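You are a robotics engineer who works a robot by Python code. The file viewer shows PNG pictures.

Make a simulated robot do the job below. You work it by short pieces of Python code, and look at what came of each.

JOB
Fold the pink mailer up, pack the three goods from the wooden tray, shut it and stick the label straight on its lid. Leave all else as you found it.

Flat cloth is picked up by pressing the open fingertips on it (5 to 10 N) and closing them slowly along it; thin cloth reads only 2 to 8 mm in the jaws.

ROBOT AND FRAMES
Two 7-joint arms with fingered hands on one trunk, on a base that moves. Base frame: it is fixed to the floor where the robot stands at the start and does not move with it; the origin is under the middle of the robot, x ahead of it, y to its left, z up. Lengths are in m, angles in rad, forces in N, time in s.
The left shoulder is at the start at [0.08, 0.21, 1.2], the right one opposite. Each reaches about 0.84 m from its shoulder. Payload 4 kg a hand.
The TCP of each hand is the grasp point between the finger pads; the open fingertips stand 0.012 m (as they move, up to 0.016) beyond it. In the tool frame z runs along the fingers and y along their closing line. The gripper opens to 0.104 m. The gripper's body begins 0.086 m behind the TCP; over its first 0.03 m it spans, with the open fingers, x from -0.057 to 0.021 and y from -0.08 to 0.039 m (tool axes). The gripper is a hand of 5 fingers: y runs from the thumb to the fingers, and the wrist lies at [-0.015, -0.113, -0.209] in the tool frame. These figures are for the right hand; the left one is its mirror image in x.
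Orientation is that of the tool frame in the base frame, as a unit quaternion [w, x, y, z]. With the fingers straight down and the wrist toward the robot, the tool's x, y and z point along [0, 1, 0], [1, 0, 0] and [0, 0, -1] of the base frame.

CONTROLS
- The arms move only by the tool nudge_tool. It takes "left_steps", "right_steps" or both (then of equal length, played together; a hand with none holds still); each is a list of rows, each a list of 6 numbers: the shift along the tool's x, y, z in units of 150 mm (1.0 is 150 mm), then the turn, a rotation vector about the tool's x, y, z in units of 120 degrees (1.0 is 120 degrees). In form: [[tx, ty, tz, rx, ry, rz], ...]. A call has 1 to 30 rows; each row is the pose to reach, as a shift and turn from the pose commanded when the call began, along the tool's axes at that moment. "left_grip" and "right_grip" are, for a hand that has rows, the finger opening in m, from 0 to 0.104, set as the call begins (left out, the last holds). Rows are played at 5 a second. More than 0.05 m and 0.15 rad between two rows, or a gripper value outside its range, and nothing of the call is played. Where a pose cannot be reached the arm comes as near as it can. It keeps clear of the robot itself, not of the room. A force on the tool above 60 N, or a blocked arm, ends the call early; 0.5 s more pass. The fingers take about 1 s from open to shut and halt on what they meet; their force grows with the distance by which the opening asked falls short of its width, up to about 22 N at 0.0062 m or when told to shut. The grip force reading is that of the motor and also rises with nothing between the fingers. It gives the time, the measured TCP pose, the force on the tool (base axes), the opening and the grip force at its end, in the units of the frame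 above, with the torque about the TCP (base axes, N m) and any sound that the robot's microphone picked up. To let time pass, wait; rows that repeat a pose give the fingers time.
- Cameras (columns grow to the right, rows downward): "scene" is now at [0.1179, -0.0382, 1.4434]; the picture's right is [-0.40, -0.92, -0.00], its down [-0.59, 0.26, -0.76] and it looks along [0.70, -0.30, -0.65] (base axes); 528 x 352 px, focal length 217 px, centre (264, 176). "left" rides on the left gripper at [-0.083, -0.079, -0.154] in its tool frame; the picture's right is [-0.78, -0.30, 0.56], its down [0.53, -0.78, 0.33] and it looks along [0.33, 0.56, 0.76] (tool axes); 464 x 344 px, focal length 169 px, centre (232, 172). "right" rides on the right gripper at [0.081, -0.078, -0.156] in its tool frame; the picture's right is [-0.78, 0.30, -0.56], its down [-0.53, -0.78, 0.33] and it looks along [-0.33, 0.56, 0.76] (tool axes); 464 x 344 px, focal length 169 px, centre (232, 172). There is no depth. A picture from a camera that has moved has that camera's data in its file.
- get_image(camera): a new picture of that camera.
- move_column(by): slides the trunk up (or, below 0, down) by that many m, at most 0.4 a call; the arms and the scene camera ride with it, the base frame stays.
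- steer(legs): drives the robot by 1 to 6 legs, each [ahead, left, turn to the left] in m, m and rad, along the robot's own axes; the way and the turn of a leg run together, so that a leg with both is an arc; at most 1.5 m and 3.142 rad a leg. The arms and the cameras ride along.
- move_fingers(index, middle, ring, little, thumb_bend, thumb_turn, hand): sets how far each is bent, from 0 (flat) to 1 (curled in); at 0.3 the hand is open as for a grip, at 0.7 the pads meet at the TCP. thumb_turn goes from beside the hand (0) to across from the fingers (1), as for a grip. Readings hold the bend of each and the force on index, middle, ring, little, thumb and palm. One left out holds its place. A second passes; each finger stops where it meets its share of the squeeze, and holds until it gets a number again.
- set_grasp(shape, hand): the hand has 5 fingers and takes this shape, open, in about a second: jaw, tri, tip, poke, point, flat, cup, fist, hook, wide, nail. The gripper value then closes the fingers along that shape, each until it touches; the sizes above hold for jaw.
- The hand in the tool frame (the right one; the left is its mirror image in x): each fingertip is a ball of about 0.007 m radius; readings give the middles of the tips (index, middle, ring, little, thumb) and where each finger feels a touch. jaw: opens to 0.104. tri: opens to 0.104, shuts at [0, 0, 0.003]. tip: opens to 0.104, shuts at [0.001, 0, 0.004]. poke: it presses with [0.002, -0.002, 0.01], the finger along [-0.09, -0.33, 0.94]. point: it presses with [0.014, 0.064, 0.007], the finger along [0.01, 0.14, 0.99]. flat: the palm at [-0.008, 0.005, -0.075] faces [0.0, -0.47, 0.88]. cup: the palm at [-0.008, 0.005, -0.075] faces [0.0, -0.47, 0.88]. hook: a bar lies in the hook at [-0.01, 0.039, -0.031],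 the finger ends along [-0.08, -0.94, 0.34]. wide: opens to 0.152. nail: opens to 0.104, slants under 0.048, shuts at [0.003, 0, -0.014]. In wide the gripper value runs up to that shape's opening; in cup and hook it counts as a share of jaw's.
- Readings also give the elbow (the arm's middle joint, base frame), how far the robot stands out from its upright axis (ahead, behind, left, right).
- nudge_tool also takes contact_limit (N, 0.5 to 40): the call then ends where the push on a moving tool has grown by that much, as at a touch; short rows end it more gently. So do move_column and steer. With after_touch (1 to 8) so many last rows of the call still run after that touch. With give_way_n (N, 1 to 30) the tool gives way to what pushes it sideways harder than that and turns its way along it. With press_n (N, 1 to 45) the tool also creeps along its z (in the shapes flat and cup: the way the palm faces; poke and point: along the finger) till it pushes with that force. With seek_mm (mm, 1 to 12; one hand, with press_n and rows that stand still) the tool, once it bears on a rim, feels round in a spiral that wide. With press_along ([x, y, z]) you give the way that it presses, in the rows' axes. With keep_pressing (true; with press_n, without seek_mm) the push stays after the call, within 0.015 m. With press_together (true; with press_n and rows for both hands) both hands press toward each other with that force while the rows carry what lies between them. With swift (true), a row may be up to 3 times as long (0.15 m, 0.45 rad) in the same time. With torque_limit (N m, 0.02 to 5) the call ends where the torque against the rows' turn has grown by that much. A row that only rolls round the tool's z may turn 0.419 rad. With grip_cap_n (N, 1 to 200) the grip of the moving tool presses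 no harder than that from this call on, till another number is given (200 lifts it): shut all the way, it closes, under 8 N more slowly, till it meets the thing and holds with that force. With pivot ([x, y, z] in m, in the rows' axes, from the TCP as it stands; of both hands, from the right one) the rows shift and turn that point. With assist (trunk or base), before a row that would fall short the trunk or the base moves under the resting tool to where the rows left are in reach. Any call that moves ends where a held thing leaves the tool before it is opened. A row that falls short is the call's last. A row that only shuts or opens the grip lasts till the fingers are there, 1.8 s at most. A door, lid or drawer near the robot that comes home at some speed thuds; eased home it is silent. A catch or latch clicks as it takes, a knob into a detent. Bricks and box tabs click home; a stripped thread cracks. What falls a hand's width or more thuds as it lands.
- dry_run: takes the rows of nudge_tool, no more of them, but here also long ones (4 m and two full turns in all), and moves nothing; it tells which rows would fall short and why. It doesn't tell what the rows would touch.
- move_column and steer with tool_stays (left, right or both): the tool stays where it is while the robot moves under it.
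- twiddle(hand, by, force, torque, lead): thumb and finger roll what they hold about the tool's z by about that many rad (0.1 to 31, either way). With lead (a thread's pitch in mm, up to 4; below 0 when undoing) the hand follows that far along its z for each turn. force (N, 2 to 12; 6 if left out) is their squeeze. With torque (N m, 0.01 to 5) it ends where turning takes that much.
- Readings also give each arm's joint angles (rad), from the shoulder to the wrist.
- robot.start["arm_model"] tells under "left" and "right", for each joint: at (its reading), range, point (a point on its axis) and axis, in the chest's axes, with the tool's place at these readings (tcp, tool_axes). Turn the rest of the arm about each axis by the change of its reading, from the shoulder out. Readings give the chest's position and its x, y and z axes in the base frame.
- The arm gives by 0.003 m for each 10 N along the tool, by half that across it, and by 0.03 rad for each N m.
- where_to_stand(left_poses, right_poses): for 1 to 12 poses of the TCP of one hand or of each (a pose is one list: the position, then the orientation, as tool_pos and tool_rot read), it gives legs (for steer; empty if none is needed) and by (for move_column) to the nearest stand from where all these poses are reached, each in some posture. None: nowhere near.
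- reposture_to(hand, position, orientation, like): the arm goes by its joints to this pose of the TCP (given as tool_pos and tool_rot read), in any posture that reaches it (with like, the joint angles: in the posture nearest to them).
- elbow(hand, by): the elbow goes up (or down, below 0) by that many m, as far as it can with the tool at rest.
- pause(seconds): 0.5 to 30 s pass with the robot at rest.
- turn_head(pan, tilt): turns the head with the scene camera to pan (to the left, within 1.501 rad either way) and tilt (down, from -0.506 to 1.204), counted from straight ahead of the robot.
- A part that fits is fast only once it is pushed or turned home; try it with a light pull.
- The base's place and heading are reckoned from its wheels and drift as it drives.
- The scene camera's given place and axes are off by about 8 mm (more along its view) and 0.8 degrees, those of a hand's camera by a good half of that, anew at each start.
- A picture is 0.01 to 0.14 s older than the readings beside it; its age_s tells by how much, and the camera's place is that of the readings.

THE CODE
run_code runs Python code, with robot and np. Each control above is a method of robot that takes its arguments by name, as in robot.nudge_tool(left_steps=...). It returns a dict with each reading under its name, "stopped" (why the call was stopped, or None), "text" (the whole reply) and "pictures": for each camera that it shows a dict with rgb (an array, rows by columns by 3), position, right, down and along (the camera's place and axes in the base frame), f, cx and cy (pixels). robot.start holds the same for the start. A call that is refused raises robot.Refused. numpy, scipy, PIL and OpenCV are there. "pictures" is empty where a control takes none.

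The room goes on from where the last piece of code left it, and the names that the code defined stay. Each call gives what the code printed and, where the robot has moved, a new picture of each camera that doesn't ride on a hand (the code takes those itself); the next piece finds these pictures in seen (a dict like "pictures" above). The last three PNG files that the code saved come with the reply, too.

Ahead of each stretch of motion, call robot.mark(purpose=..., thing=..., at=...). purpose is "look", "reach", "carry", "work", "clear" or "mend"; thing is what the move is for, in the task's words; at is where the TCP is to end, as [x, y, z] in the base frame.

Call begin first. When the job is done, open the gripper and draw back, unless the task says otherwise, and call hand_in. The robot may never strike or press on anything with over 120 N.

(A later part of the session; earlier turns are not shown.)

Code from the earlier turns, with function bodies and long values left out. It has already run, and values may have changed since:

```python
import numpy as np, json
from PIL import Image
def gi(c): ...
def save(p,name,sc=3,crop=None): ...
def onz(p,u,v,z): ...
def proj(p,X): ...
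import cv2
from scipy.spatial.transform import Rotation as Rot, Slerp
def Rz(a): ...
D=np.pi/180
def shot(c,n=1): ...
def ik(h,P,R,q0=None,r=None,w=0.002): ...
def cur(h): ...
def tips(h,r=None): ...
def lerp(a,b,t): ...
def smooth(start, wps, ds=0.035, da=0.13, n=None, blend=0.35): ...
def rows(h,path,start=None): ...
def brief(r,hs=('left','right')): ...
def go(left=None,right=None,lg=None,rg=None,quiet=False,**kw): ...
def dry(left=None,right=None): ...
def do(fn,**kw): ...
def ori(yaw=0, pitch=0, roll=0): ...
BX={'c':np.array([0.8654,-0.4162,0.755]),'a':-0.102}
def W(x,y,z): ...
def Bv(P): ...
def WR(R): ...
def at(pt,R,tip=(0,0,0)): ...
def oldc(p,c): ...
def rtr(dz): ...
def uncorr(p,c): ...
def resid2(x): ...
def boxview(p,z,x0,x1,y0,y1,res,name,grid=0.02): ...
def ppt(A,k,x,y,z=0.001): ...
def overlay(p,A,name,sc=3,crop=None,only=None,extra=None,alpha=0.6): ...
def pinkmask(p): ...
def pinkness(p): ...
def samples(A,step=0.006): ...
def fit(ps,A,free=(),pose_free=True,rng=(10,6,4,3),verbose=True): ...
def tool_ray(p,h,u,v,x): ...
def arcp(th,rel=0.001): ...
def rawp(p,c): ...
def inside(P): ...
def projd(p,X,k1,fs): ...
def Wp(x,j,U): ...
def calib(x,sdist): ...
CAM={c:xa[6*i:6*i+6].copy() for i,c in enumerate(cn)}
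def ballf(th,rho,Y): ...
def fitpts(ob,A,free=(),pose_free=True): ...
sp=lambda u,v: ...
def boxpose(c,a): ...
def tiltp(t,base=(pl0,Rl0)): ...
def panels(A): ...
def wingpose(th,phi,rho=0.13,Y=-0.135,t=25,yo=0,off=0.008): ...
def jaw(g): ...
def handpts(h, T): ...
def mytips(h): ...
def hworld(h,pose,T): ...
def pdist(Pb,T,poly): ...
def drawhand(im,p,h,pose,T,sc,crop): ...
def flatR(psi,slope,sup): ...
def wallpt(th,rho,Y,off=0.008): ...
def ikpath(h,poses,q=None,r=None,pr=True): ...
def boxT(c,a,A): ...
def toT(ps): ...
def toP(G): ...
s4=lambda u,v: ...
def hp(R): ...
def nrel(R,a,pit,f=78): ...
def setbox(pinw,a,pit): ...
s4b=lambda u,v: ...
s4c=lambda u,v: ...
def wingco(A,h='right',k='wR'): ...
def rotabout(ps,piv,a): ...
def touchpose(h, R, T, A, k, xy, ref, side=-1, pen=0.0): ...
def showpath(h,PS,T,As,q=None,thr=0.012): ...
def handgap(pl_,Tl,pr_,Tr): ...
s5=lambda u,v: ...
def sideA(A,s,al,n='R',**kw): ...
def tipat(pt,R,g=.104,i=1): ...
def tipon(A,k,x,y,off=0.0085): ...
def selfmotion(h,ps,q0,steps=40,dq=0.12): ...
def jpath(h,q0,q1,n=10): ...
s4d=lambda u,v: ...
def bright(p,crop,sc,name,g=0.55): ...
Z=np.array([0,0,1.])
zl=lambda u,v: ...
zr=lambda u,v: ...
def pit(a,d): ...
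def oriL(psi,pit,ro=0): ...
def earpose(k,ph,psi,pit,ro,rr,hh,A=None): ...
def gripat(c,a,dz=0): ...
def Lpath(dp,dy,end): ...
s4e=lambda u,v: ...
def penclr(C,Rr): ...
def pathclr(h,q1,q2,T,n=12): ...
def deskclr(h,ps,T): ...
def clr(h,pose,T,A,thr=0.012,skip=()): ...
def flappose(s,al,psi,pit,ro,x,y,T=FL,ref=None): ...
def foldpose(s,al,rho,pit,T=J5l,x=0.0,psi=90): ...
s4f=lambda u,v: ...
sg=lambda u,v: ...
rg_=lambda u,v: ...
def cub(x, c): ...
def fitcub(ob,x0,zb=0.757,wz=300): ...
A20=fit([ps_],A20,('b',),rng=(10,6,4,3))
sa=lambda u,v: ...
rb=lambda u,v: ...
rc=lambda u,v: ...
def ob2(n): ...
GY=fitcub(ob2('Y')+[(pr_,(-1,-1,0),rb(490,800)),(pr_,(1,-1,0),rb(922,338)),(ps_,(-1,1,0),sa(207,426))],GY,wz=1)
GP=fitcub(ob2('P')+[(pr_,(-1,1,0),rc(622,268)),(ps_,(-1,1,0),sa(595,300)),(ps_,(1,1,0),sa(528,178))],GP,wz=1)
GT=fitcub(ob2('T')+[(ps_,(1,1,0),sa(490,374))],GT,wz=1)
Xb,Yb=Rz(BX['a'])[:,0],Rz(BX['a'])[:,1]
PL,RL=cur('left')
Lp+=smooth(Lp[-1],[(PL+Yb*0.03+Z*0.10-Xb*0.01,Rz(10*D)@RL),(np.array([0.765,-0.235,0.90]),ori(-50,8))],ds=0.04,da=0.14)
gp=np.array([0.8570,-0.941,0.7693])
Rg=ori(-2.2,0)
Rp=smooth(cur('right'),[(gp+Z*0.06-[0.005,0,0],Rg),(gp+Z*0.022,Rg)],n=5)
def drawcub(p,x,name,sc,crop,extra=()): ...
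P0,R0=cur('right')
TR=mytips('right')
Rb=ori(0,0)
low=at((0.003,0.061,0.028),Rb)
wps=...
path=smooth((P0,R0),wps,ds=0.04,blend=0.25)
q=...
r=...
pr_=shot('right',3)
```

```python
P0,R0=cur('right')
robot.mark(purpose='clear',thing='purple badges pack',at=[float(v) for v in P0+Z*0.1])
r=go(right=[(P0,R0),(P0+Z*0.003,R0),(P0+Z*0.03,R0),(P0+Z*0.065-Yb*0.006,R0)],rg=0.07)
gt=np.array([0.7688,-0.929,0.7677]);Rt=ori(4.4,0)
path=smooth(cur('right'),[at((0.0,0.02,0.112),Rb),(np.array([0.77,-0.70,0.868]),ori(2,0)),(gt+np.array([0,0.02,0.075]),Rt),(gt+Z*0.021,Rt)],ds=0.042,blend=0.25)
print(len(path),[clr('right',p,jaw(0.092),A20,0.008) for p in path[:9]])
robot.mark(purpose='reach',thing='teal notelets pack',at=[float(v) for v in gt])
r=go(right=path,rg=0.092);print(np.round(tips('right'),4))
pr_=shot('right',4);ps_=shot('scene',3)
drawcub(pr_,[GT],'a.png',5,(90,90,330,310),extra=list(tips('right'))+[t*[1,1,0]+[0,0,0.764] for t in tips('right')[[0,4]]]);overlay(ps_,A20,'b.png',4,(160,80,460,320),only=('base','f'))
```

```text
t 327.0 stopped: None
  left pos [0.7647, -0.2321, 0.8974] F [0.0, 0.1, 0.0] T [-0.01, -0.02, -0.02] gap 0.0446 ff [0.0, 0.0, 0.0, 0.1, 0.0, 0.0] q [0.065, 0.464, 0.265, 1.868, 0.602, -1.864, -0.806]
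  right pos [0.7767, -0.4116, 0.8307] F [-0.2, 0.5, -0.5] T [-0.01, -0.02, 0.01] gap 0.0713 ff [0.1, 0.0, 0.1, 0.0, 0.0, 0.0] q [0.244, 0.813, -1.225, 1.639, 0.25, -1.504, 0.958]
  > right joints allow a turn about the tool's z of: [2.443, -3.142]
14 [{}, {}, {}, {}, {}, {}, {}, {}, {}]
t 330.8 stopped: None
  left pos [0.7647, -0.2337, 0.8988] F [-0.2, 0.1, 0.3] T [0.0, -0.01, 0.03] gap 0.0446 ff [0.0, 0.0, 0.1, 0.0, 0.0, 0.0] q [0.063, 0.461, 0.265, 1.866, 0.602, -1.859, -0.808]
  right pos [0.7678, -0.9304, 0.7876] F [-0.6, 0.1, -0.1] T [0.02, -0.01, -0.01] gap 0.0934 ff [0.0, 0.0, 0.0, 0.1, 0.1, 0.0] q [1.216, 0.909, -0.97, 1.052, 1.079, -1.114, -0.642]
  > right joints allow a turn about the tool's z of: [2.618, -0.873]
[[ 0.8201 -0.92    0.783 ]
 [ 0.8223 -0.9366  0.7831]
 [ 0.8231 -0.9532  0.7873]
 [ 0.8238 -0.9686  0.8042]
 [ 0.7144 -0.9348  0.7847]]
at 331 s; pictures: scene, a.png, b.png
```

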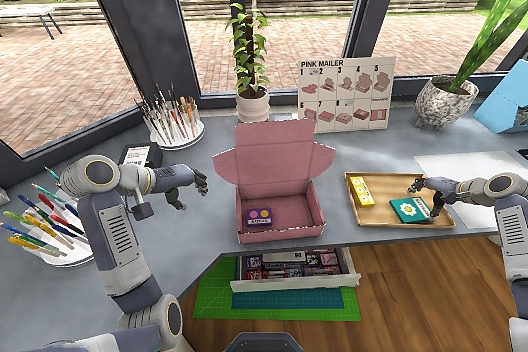

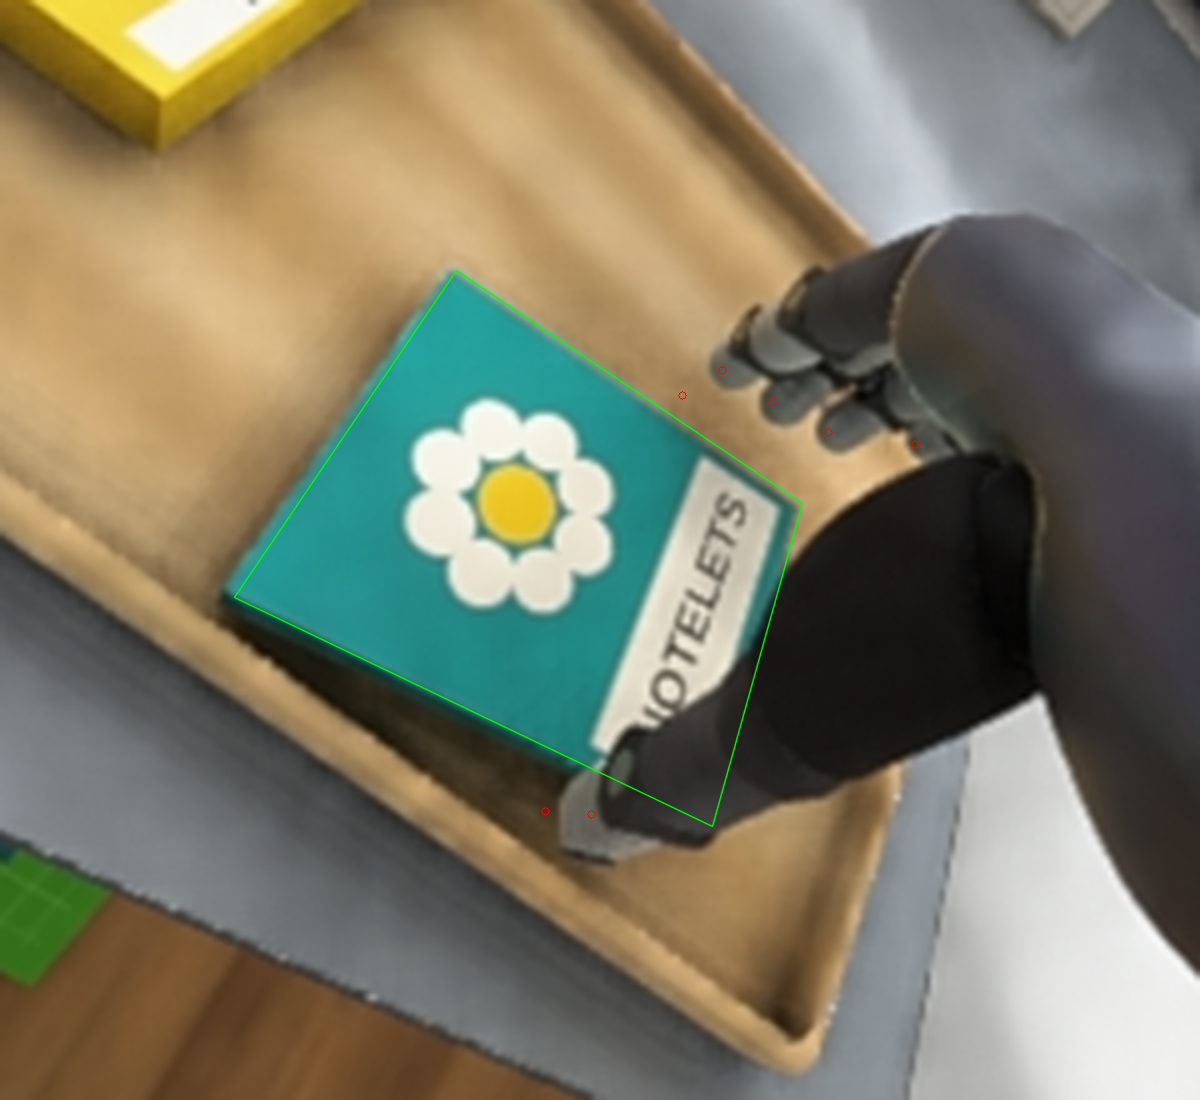

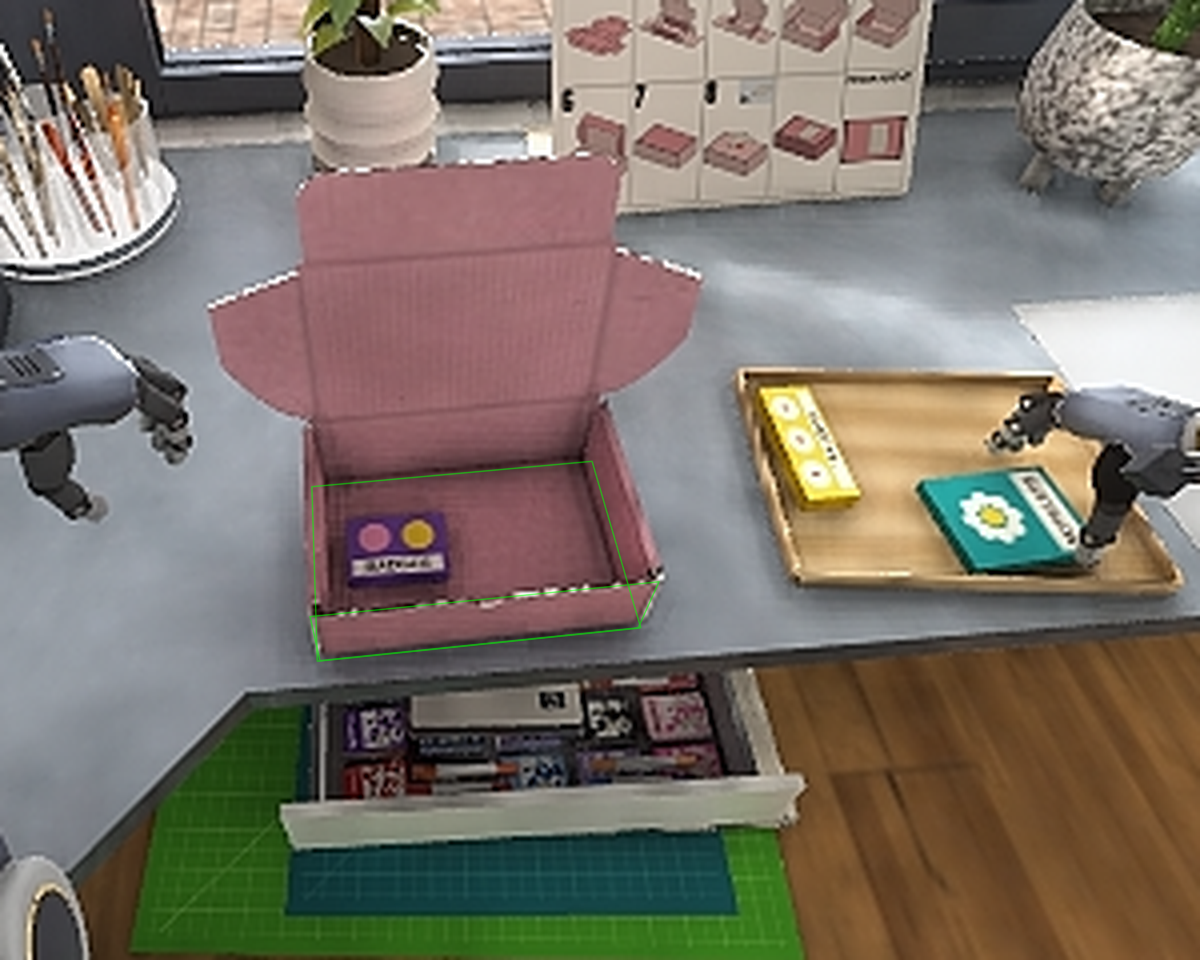

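```python
A20=fit([ps_],A20,('b',),rng=(4,3));Xb,Yb=Rz(BX['a'])[:,0],Rz(BX['a'])[:,1]
P0,R0=cur('right')
path=[(np.array([0.7686,P0[1]+0.001,z]),R0) for z in(0.780,0.774,0.770,0.7678)]
r=go(right=path,contact_limit=4);print(np.round(tips('right'),4))
if r['right_tool_pos'][2]<0.7715:
    P0,R0=cur('right')
    r=go(right=[(P0,R0)]*5,rg=0.0);print(np.round(tips('right'),4),r['right_finger_force'])
pr_=shot('right',3);drawcub(pr_,[GT],'a.png',5,(90,90,330,310),extra=list(tips('right')))
```

```text
fit [ 0.7762 -0.4667  0.7515] 1.47 {'b': 83.0} n [458] med 0.44
t 332.1 stopped: None
  left pos [0.7646, -0.2336, 0.8988] F [0.2, 0.6, 0.2] T [0.02, 0.0, 0.01] gap 0.0446 ff [0.1, 0.0, 0.0, 0.0, 0.0, 0.0] q [0.063, 0.461, 0.265, 1.866, 0.602, -1.859, -0.808]
  right pos [0.769, -0.9278, 0.7689] F [0.3, 0.8, -0.6] T [0.04, 0.01, 0.01] gap 0.0935 ff [0.0, 0.0, 0.0, 0.0, 0.5, 0.0] q [1.203, 0.885, -0.97, 1.019, 1.072, -1.077, -0.668]
  > right_touch: [-, -, -, -, [-0.0005, -0.0478, 0.0011]]
  > right joints allow a turn about the tool's z of: [2.618, -0.873]
[[ 0.8213 -0.9174  0.7643]
 [ 0.8235 -0.934   0.7644]
 [ 0.8243 -0.9506  0.7686]
 [ 0.825  -0.966   0.7855]
 [ 0.7138 -0.9322  0.7665]]
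t 333.9 stopped: None
  left pos [0.7646, -0.2336, 0.8988] F [0.8, 0.1, 0.2] T [-0.01, 0.05, 0.03] gap 0.0446 ff [0.0, 0.0, 0.0, 0.0, 0.1, 0.1] q [0.063, 0.461, 0.265, 1.866, 0.602, -1.859, -0.808]
  right pos [0.769, -0.928, 0.7694] F [-0.5, -0.9, 0.0] T [-0.02, 0.11, 0.03] gap 0.0831 ff [10.2, 5.8, 2.7, 0.1, 19.4, 0.0] q [1.201, 0.885, -0.97, 1.019, 1.072, -1.079, -0.667]
  > left_mean force: [-0.13, 0.02, 0.07]
  > right_mean force: [-0.21, -0.3, 0.36]
  > right_touch: [[0.0062, 0.0377, 0.0038], [-0.011, 0.0384, 0.0039], [-0.0275, 0.0373, 0.0012], -, [0.0009, -0.0464, 0.0017]]
  > right joints allow a turn about the tool's z of: [2.618, -0.873]
[[ 0.8105 -0.9185  0.7653]
 [ 0.812  -0.9359  0.7649]
 [ 0.8128 -0.9531  0.7691]
 [ 0.812  -0.9675  0.7805]
 [ 0.7188 -0.9312  0.765 ]] 22.3
at 334 s; pictures: scene, a.png
```

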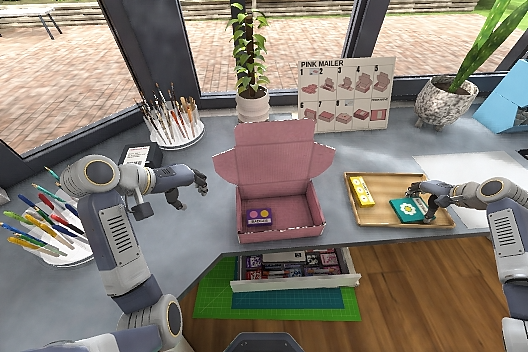

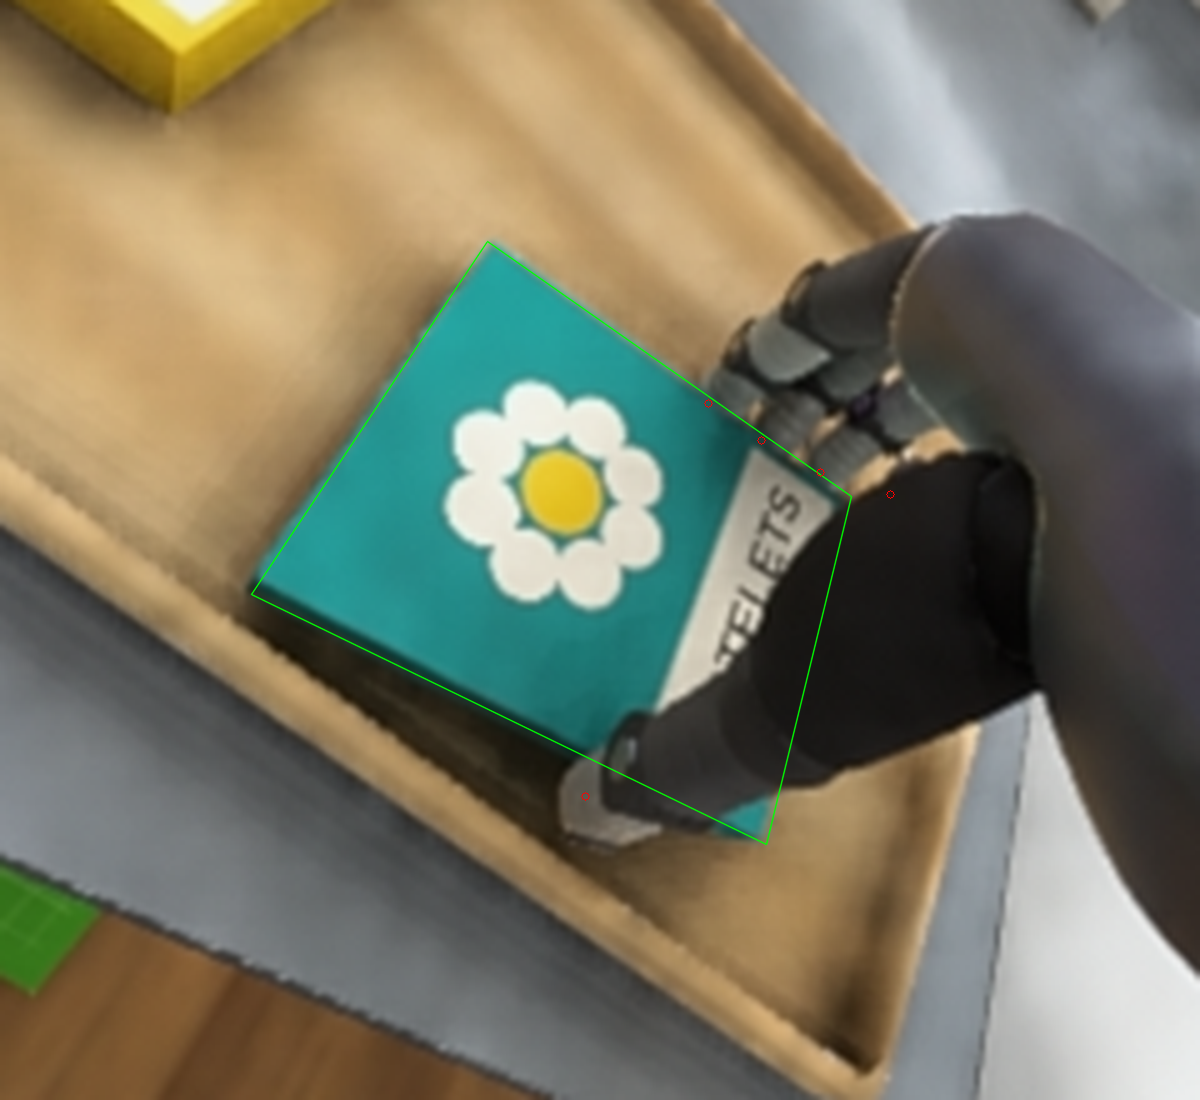

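```python
ps_=shot('scene',6);save(ps_,'a.png',12,(232,190,332,250))
TR=mytips('right')
for Yt in(-0.059,-0.055):
  for Xt in(0.003,0.008):
    print(Yt,Xt,clr('right',at((Xt,Yt,0.016),Rb),TR,A20,0.012))
print([np.round(Bv(onz(ps_,*s4(*p),0.7515+0.017)),4) for s4 in[lambda u,v:np.array([160+u/4,80+v/4])] for p in[(347,517),(443,512),(449,573),(348,579)]])
```

```text
-0.059 0.003 {'base': ('t8', 2), 'f': ('t4', 9), 'ebR': ('l3', 7), 'sR': ('l2', 9), 'pR': ('l2', 2), 'iR': ('l2', 2), 'desk': ('t8', 5)}
-0.059 0.008 {'base': ('t8', 2), 'b': ('m5', 11), 'ebR': ('l3', 7), 'sR': ('l2', 9), 'pR': ('l2', 2), 'iR': ('l2', 2), 'desk': ('t8', 5)}
-0.055 0.003 {'base': ('t8', 2), 'f': ('t4', 9), 'ebR': ('l3', 11), 'pR': ('l2', 6), 'iR': ('l2', 6), 'desk': ('t8', 5)}
-0.055 0.008 {'base': ('t8', 2), 'b': ('m5', 11), 'ebR': ('l2', 11), 'pR': ('l2', 6), 'iR': ('l2', 6), 'desk': ('t8', 5)}
[array([0.0332, 0.0959, 0.017 ]), array([0.0298, 0.0167, 0.017 ]), array([-0.0264,  0.0188,  0.017 ]), array([-0.0235,  0.0979,  0.017 ])]
at 334 s; pictures: a.png
```

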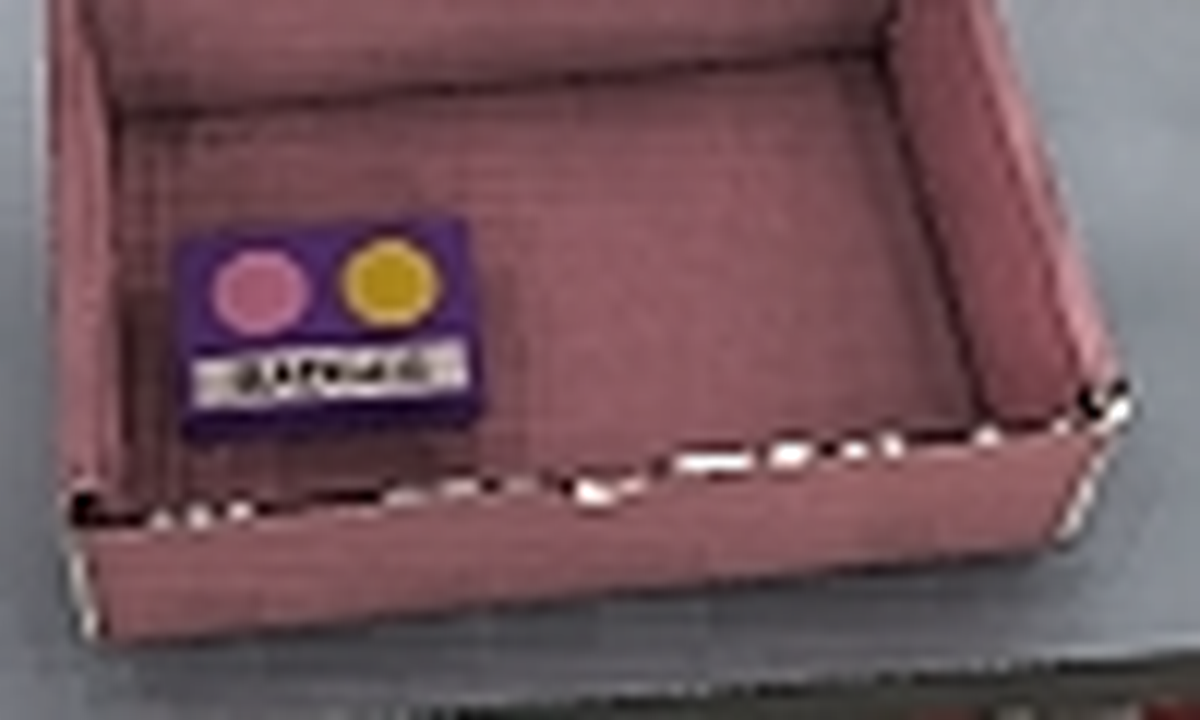

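```python
P0,R0=cur('right');Yt=-0.0565
wps=[(P0+Z*0.04+[0.002,0,0],R0),(np.array([0.773,-0.87,0.865]),ori(3,0)),(np.array([0.778,-0.70,0.876]),ori(1.5,0)),at((0.005,-0.075,0.122),Rb),at((0.005,Yt+0.002,0.10),Rb),at((0.005,Yt,0.07),Rb),at((0.005,Yt,0.036),Rb)]
path=smooth((P0,R0),wps,ds=0.038,blend=0.15);print(len(path),[(np.round(Bv(p[0]),3),clr('right',p,TR,A20,0.008)) for p in path[-6:]])
robot.mark(purpose='carry',thing='teal notelets pack',at=[float(v) for v in W(0.005,Yt,0.016)])
r=go(right=path)
if not r['stopped']:
    print(np.round(Bv(cur('right')[0]),4))
    r=go(right=[at((0.005,Yt,z),Rb) for z in(0.028,0.021,0.016,0.013)],contact_limit=2.5)
    print(np.round(Bv(cur('right')[0]),4))
pr_=shot('right',3);save(pr_,'a.png',2.5)
```

```text
15 [(array([ 0.   , -0.156,  0.123]), {}), (array([ 0.002, -0.119,  0.123]), {}), (array([ 0.004, -0.083,  0.121]), {}), (array([ 0.005, -0.059,  0.101]), {}), (array([ 0.005, -0.056,  0.069]), {}), (array([ 0.005, -0.057,  0.036]), {'pR': ('l5', 7), 'iR': ('l5', 7)})]
t 337.5 stopped: None
  left pos [0.7654, -0.2326, 0.8985] F [-0.1, -0.3, 0.0] T [0.02, -0.01, 0.0] gap 0.0446 ff [0.0, 0.1, 0.0, 0.0, 0.1, 0.0] q [0.063, 0.463, 0.265, 1.868, 0.602, -1.861, -0.808]
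  right pos [0.784, -0.5237, 0.7909] F [0.0, 1.6, -1.0] T [0.01, -0.03, -0.04] gap 0.0815 ff [11.0, 5.5, 3.0, 0.0, 19.4, 0.1] q [0.682, 0.681, -1.347, 1.696, 0.272, -1.302, 0.698]
  > right_touch: [[0.0053, 0.0377, 0.0042], [-0.011, 0.0371, 0.0044], [-0.029, 0.0372, 0.0007], -, [0.0008, -0.0474, 0.0016]]
  > right joints allow a turn about the tool's z of: [1.222, -3.316]
[ 0.0063 -0.0572  0.0394]
t 339.2 stopped: stopped in row 4 (right hand): the force on the tool changed by as much as was asked; the commanded pose now lies on the row's line, as far along as the tool got
  left pos [0.7655, -0.2327, 0.8984] F [-0.2, -0.3, -0.3] T [0.02, -0.01, -0.02] gap 0.0446 ff [0.0, 0.1, 0.0, 0.1, 0.0, 0.0] q [0.063, 0.463, 0.265, 1.866, 0.602, -1.861, -0.808]
  right pos [0.7818, -0.5225, 0.7669] F [1.0, 0.8, -0.1] T [-0.05, 0.02, 0.05] gap 0.0801 ff [10.9, 5.5, 2.9, 0.0, 19.1, 0.0] q [0.7, 0.632, -1.377, 1.655, 0.225, -1.241, 0.693]
  > right_touch: [[0.0057, 0.0373, 0.0039], [-0.0109, 0.0373, 0.0043], [-0.0277, 0.0374, 0.0009], -, [0.0001, -0.0474, 0.0011]]
  > right joints allow a turn about the tool's z of: [1.396, -3.316]
  > stopped in row 4 (right hand): the force on the tool changed by as much as was asked; the commanded pose now lies on the row's line, as far along as the tool got
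[ 0.0041 -0.056   0.0154]
at 339 s; pictures: scene, a.png
```

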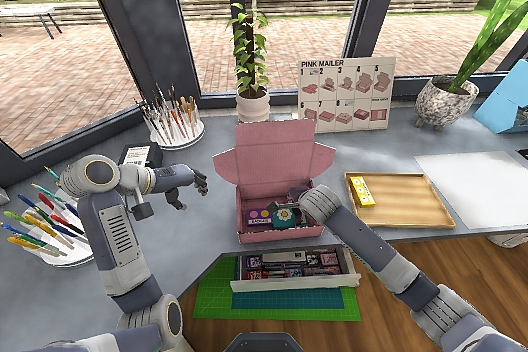

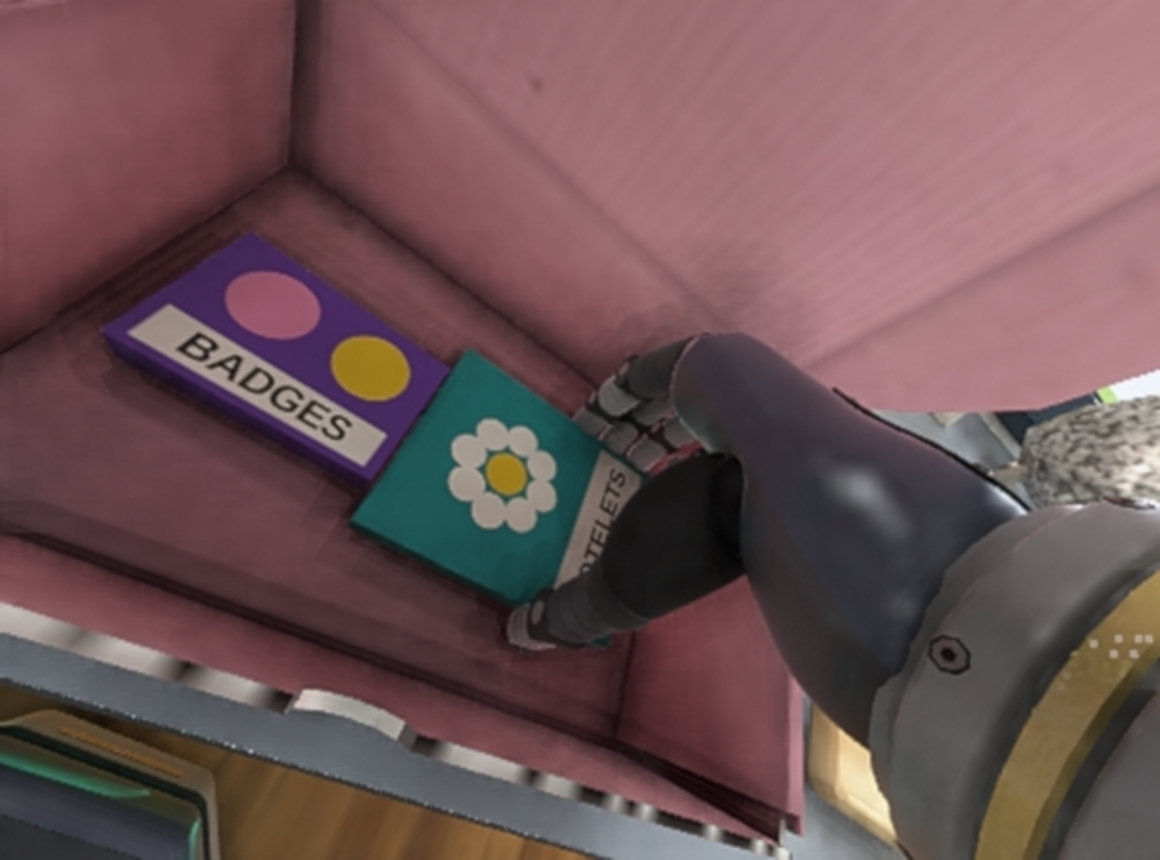

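```python
P0,R0=cur('right')
Ry_=ori(90,0,-15);J52=jaw(0.052)
gy=np.array([0.838,-0.7728,0.7695]);tp=gy+J52@Ry_.T;print(np.round(tp,4))
q,e,J=ik('right',gy,Ry_);print(np.round(q,2),e)
robot.mark(purpose='clear',thing='teal notelets pack',at=[float(v) for v in P0+Z*0.1])
r=go(right=[(P0,R0),(P0+Z*0.003+Yb*0.001,R0),(P0+Z*0.03+Yb*0.003,R0),(P0+Z*0.07+Yb*0.002,R0)],rg=0.098)
path=smooth(cur('right'),[at((0.0,-0.085,0.115),ori(6,0,-1)),(np.array([0.785,-0.69,0.868]),ori(45,0,-7)),(gy+np.array([-0.01,0.0,0.07]),ori(84,0,-14)),(gy+Z*0.028,Ry_)],ds=0.04,da=0.14,blend=0.25)
print(len(path),[clr('right',p,jaw(0.07),A20,0.012) for p in path])
r_=dry(None,path+[(gy,Ry_)])
```

```text
[[ 0.8331 -0.7398  0.7646]
 [ 0.8497 -0.7398  0.7685]
 [ 0.8646 -0.7388  0.7766]
 [ 0.875  -0.7393  0.7955]
 [ 0.8386 -0.8068  0.7671]]
[ 0.64  1.06 -0.66  0.5   1.26 -1.55 -2.12] 0.0001994968864915944
t 342.0 stopped: None
  left pos [0.7655, -0.2327, 0.8985] F [0.1, 1.0, 0.9] T [0.03, 0.0, -0.02] gap 0.0446 ff [0.0, 0.0, 0.0, 0.0, 0.1, 0.0] q [0.063, 0.461, 0.265, 1.866, 0.602, -1.859, -0.808]
  right pos [0.7827, -0.5202, 0.8351] F [-0.4, -0.2, 0.2] T [-0.01, 0.0, -0.01] gap 0.0951 ff [0.1, 0.1, 0.0, 0.0, 0.0, 0.1] q [0.627, 0.754, -1.265, 1.763, 0.337, -1.428, 0.709]
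  > right joints allow a turn about the tool's z of: [1.047, -3.491]
12 [{}, {}, {}, {}, {}, {}, {}, {}, {}, {}, {}, {}]
DRY every row is in reach
right fingertips at the last pose, as now bent (base frame): [[0.833, -0.716, 0.765], [0.849, -0.716, 0.769], [0.864, -0.716, 0.777], [0.873, -0.718, 0.798], [0.838, -0.829, 0.767]]
at 342 s; pictures: scene
```

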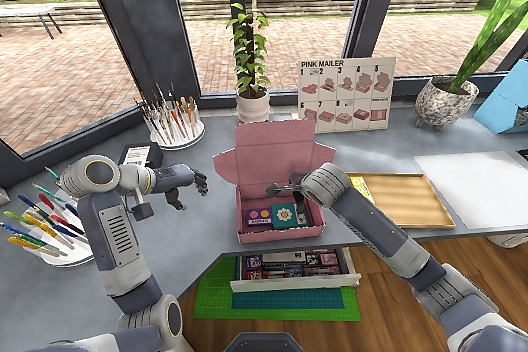

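```python
robot.mark(purpose='reach',thing='yellow tea lights pack',at=[float(v) for v in gy])
r=go(right=path,rg=0.052);print(np.round(tips('right'),4))
pr_=shot('right',4)
drawcub(pr_,[GY],'a.png',5,(110,100,350,300),extra=list(tips('right'))+[t-Z*0.028 for t in tips('right')[[0,1,4]]])
```

```text
t 345.7 stopped: None
  left pos [0.7643, -0.233, 0.8996] F [0.1, -0.8, 0.6] T [0.02, 0.01, -0.02] gap 0.0446 ff [0.1, 0.0, 0.0, 0.1, 0.0, 0.0] q [0.063, 0.461, 0.265, 1.868, 0.604, -1.861, -0.808]
  right pos [0.8378, -0.7692, 0.8007] F [0.2, -0.6, -0.6] T [-0.01, -0.01, -0.01] gap 0.0518 ff [0.1, 0.1, 0.1, 0.1, 0.1, 0.1] q [0.761, 1.134, -1.04, 0.635, 1.593, -1.496, -2.012]
  > right joints allow a turn about the tool's z of: [4.887, -1.047]
[[ 0.8332 -0.737   0.7954]
 [ 0.8498 -0.7368  0.7989]
 [ 0.8645 -0.7347  0.8079]
 [ 0.875  -0.7333  0.8241]
 [ 0.8382 -0.8025  0.798 ]]
at 346 s; pictures: scene, a.png
```

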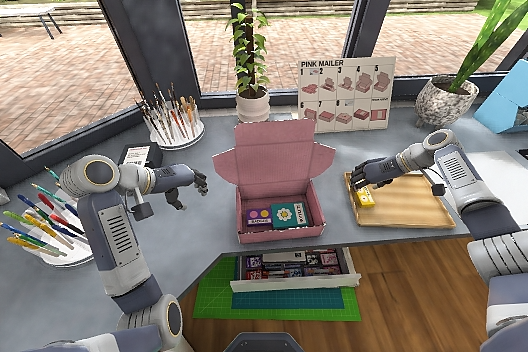

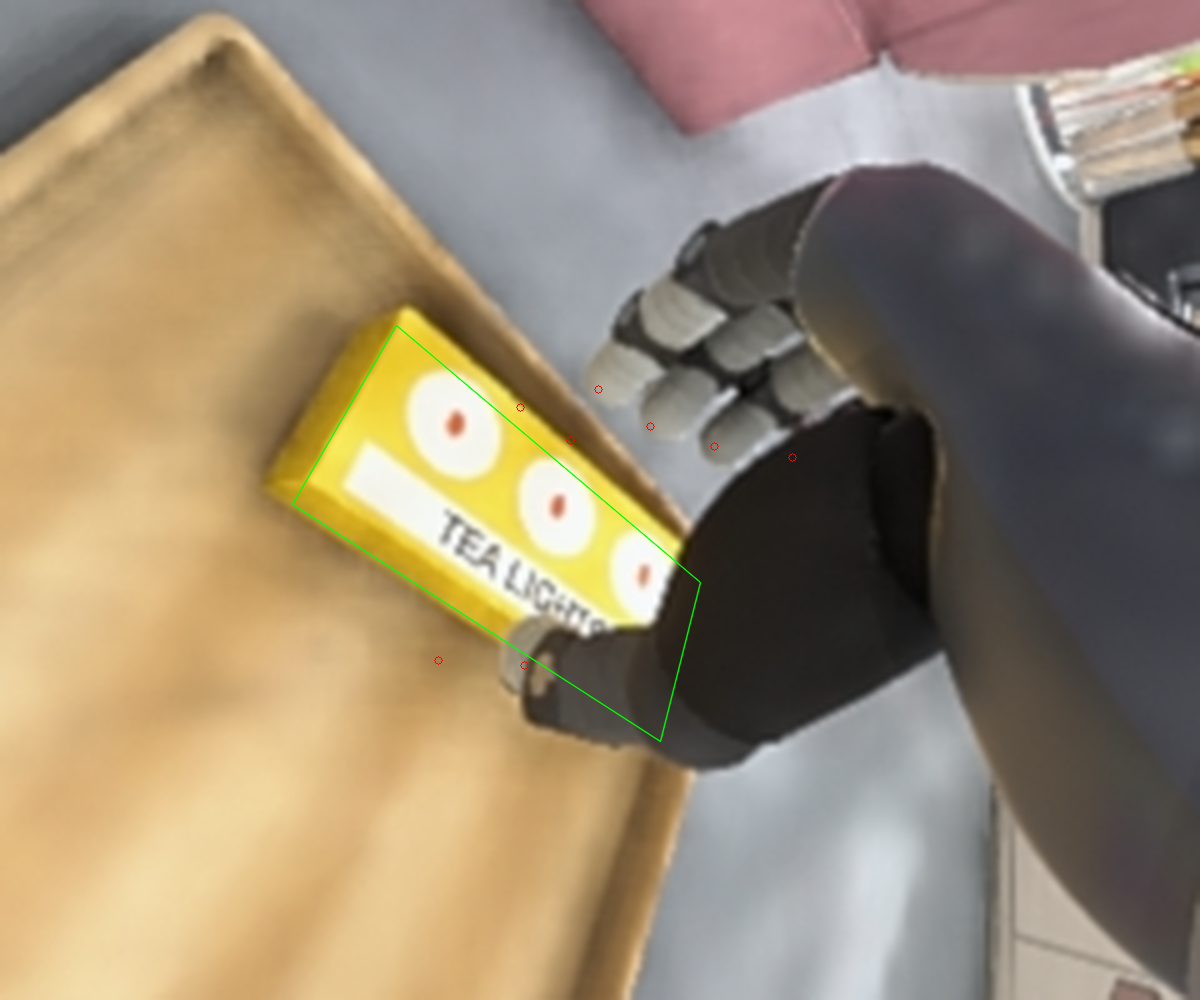

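```python
g_=gi('right');P0,R0=cur('right')
print(np.round(g_['position'],4),np.round(P0+R0@np.array([0.081,-0.078,-0.156]),4),np.round(gy+Z*0.028+Ry_@np.array([0.081,-0.078,-0.156]),4))
print(np.round(Rot.from_matrix(R0@Ry_.T).as_rotvec()/D,2));print(CAM['right'])
```

```text
[ 0.7188 -0.8467  0.9286] [ 0.719  -0.8472  0.9303] [ 0.7194 -0.8508  0.9272]
[-0.   -0.06  0.  ]
[ 0.0038 -0.0001  0.0031  0.006   0.0017  0.0041]
at 346 s; pictures: none, as the robot has not moved
```

```python
path=[(np.array([0.838,-0.7728,z]),Ry_) for z in(0.791,0.782,0.776,0.7715)]
r=go(right=path,contact_limit=4);print(np.round(tips('right'),4))
if r['right_tool_pos'][2]<0.7755:
    P0,R0=cur('right')
    r=go(right=[(P0,R0)]*5,rg=0.0);print(np.round(tips('right'),4),r['right_finger_force'])
pr_=shot('right',3);drawcub(pr_,[GY],'a.png',5,(110,100,350,300),extra=list(tips('right')))
```

```text
t 347.3 stopped: None
  left pos [0.7641, -0.2329, 0.8996] F [0.6, 0.9, -0.4] T [0.03, 0.05, 0.01] gap 0.0446 ff [0.0, 0.0, 0.1, 0.0, 0.0, 0.1] q [0.063, 0.461, 0.265, 1.868, 0.604, -1.861, -0.808]
  right pos [0.8381, -0.7748, 0.7699] F [0.5, 0.0, 2.0] T [0.09, -0.04, -0.03] gap 0.0514 ff [0.0, 2.0, 0.1, 0.0, 0.0, 0.1] q [0.728, 1.122, -1.059, 0.522, 1.618, -1.457, -2.108]
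  > right_touch: [-, [-0.011, 0.0393, 0.0054], -, -, -]
  > right joints allow a turn about the tool's z of: [4.712, -0.524]
[[ 0.8335 -0.7426  0.7647]
 [ 0.8501 -0.7424  0.7681]
 [ 0.8647 -0.7403  0.7772]
 [ 0.8752 -0.7389  0.7934]
 [ 0.8385 -0.8081  0.7671]]
t 349.0 stopped: None
  left pos [0.7643, -0.233, 0.8996] F [-0.2, 0.0, -0.1] T [0.01, 0.01, -0.02] gap 0.0446 ff [0.0, 0.1, 0.1, 0.0, 0.0, 0.1] q [0.063, 0.461, 0.265, 1.868, 0.604, -1.861, -0.808]
  right pos [0.8374, -0.7751, 0.7701] F [-0.6, 0.3, -0.1] T [-0.01, 0.01, -0.01] gap 0.0364 ff [10.9, 6.1, 2.7, 0.1, 19.7, 0.1] q [0.728, 1.121, -1.061, 0.522, 1.616, -1.457, -2.107]
  > left_mean force: [0.14, 0.1, -0.12]
  > right_mean force: [0.0, 0.05, 0.13]
  > right_touch: [[0.0059, 0.0232, 0.0044], [-0.0114, 0.0218, 0.0035], [-0.0277, 0.021, 0.0011], -, [0.0012, -0.0227, 0.0034]]
  > right joints allow a turn about the tool's z of: [4.712, -0.524]
[[ 0.8325 -0.7484  0.7647]
 [ 0.8486 -0.7478  0.7693]
 [ 0.8636 -0.749   0.7773]
 [ 0.8751 -0.7515  0.7941]
 [ 0.8375 -0.8018  0.7668]] 22.4
at 349 s; pictures: scene, a.png
```

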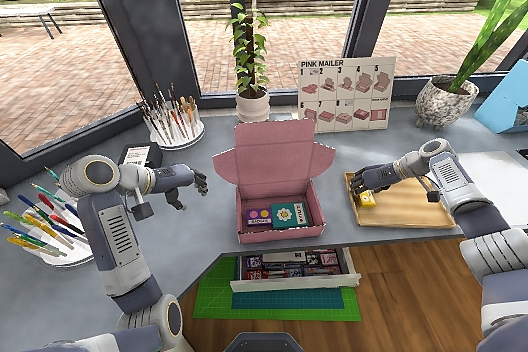

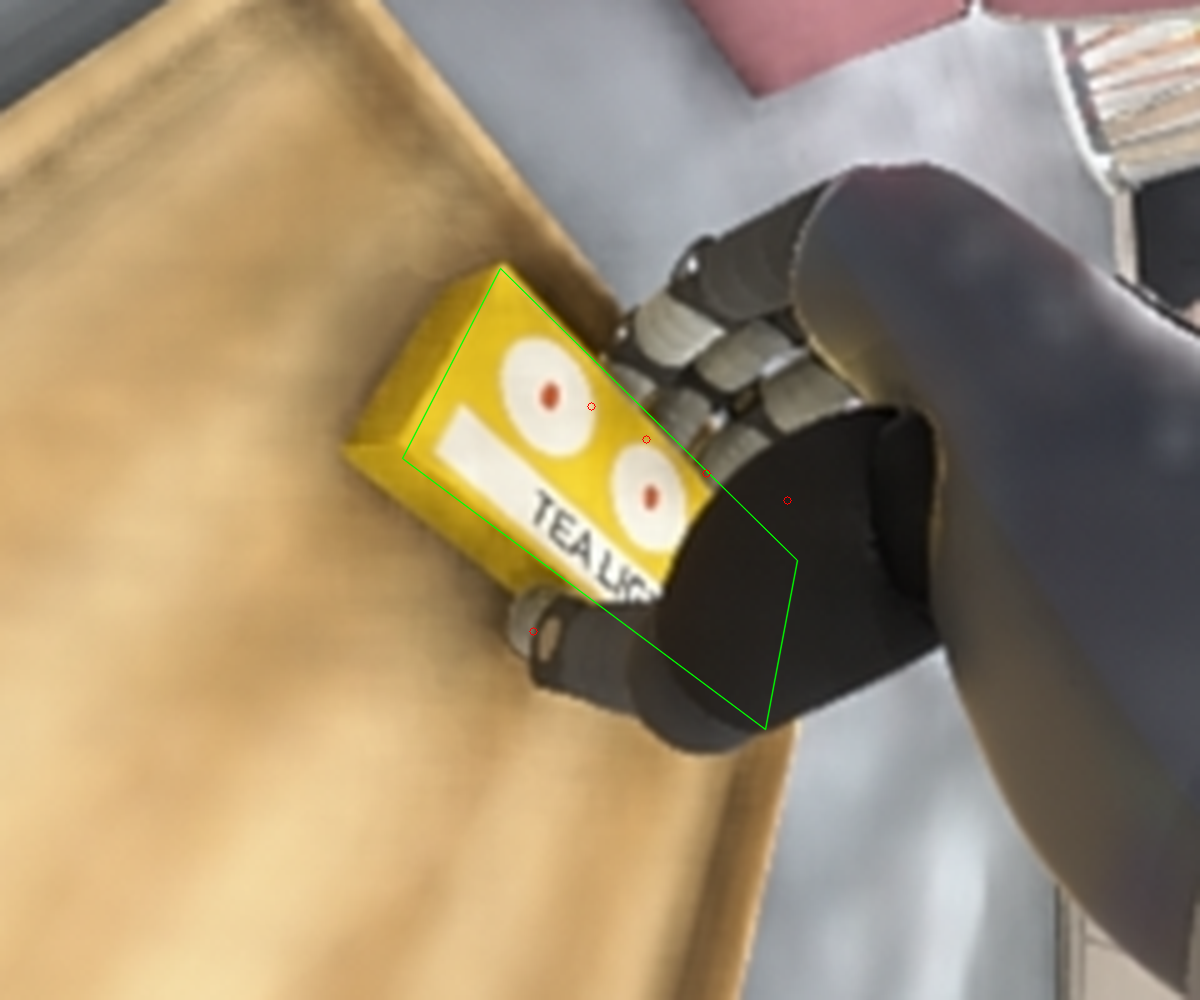

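```python
P0,R0=cur('right');TR=mytips('right');Rb2=ori(0,0,-15)
wps=[(P0+Z*0.04+[-0.004,-0.002,0],R0),(np.array([0.80,-0.75,0.868]),ori(62,0,-15)),(np.array([0.778,-0.64,0.878]),ori(22,0,-15)),at((0.003,-0.035,0.122),Rb2),at((0.003,-0.008,0.09),Rb2),at((0.003,-0.007,0.046),Rb2)]
path=smooth((P0,R0),wps,ds=0.038,da=0.14,blend=0.2);print(len(path),[clr('right',p,TR,A20,0.015) for p in path])
robot.mark(purpose='carry',thing='yellow tea lights pack',at=[float(v) for v in W(0.003,-0.007,0.031)])
r=go(right=path)
if not r['stopped']:
    print(np.round(Bv(cur('right')[0]),4))
    r=go(right=[at((0.003,-0.007,z),Rb2) for z in(0.038,0.032,0.028)],contact_limit=2.5)
    print(np.round(Bv(cur('right')[0]),4))
pr_=shot('right',3);save(pr_,'a.png',2.5)
```

```text
16 [{}, {}, {}, {}, {}, {}, {}, {}, {}, {}, {}, {}, {}, {}, {}, {}]
t 352.7 stopped: None
  left pos [0.7648, -0.2315, 0.897] F [0.2, 0.3, 0.9] T [0.01, 0.0, 0.0] gap 0.0446 ff [0.0, 0.0, 0.0, 0.0, 0.0, 0.1] q [0.065, 0.463, 0.265, 1.868, 0.602, -1.862, -0.806]
  right pos [0.7794, -0.4733, 0.7959] F [-0.1, -0.5, -0.1] T [0.03, -0.04, 0.01] gap 0.0356 ff [11.2, 6.5, 3.7, 0.0, 21.5, 0.0] q [0.312, 0.791, -1.349, 1.593, 0.108, -1.562, 0.866]
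  > right_touch: [[0.006, 0.0216, 0.004], [-0.0109, 0.0223, 0.0036], [-0.0266, 0.0215, 0.002], -, [-0.0013, -0.022, 0.0029]]
  > right joints allow a turn about the tool's z of: [0.873, -2.967]
[ 0.003  -0.0067  0.0444]
t 354.1 stopped: stopped in row 3 (right hand): the force on the tool changed by as much as was asked; the commanded pose now lies on the row's line, as far along as the tool got
  left pos [0.7647, -0.2315, 0.8968] F [0.7, 0.5, 0.3] T [0.01, 0.04, 0.0] gap 0.0446 ff [0.1, 0.0, 0.1, 0.0, 0.0, 0.0] q [0.065, 0.463, 0.265, 1.868, 0.602, -1.862, -0.806]
  right pos [0.7768, -0.4728, 0.7816] F [0.2, 0.0, 0.1] T [0.04, 0.01, 0.03] gap 0.0353 ff [11.7, 6.6, 3.2, 0.0, 21.6, 0.0] q [0.326, 0.763, -1.363, 1.574, 0.086, -1.522, 0.871]
  > right_touch: [[0.0071, 0.0225, 0.0037], [-0.0106, 0.0221, 0.0048], [-0.0268, 0.0216, 0.0029], -, [0.0, -0.0219, 0.0027]]
  > right joints allow a turn about the tool's z of: [1.047, -2.793]
  > stopped in row 3 (right hand): the force on the tool changed by as much as was asked; the commanded pose now lies on the row's line, as far along as the tool got
[ 0.0004 -0.0061  0.0301]
at 354 s; pictures: scene, a.png
```

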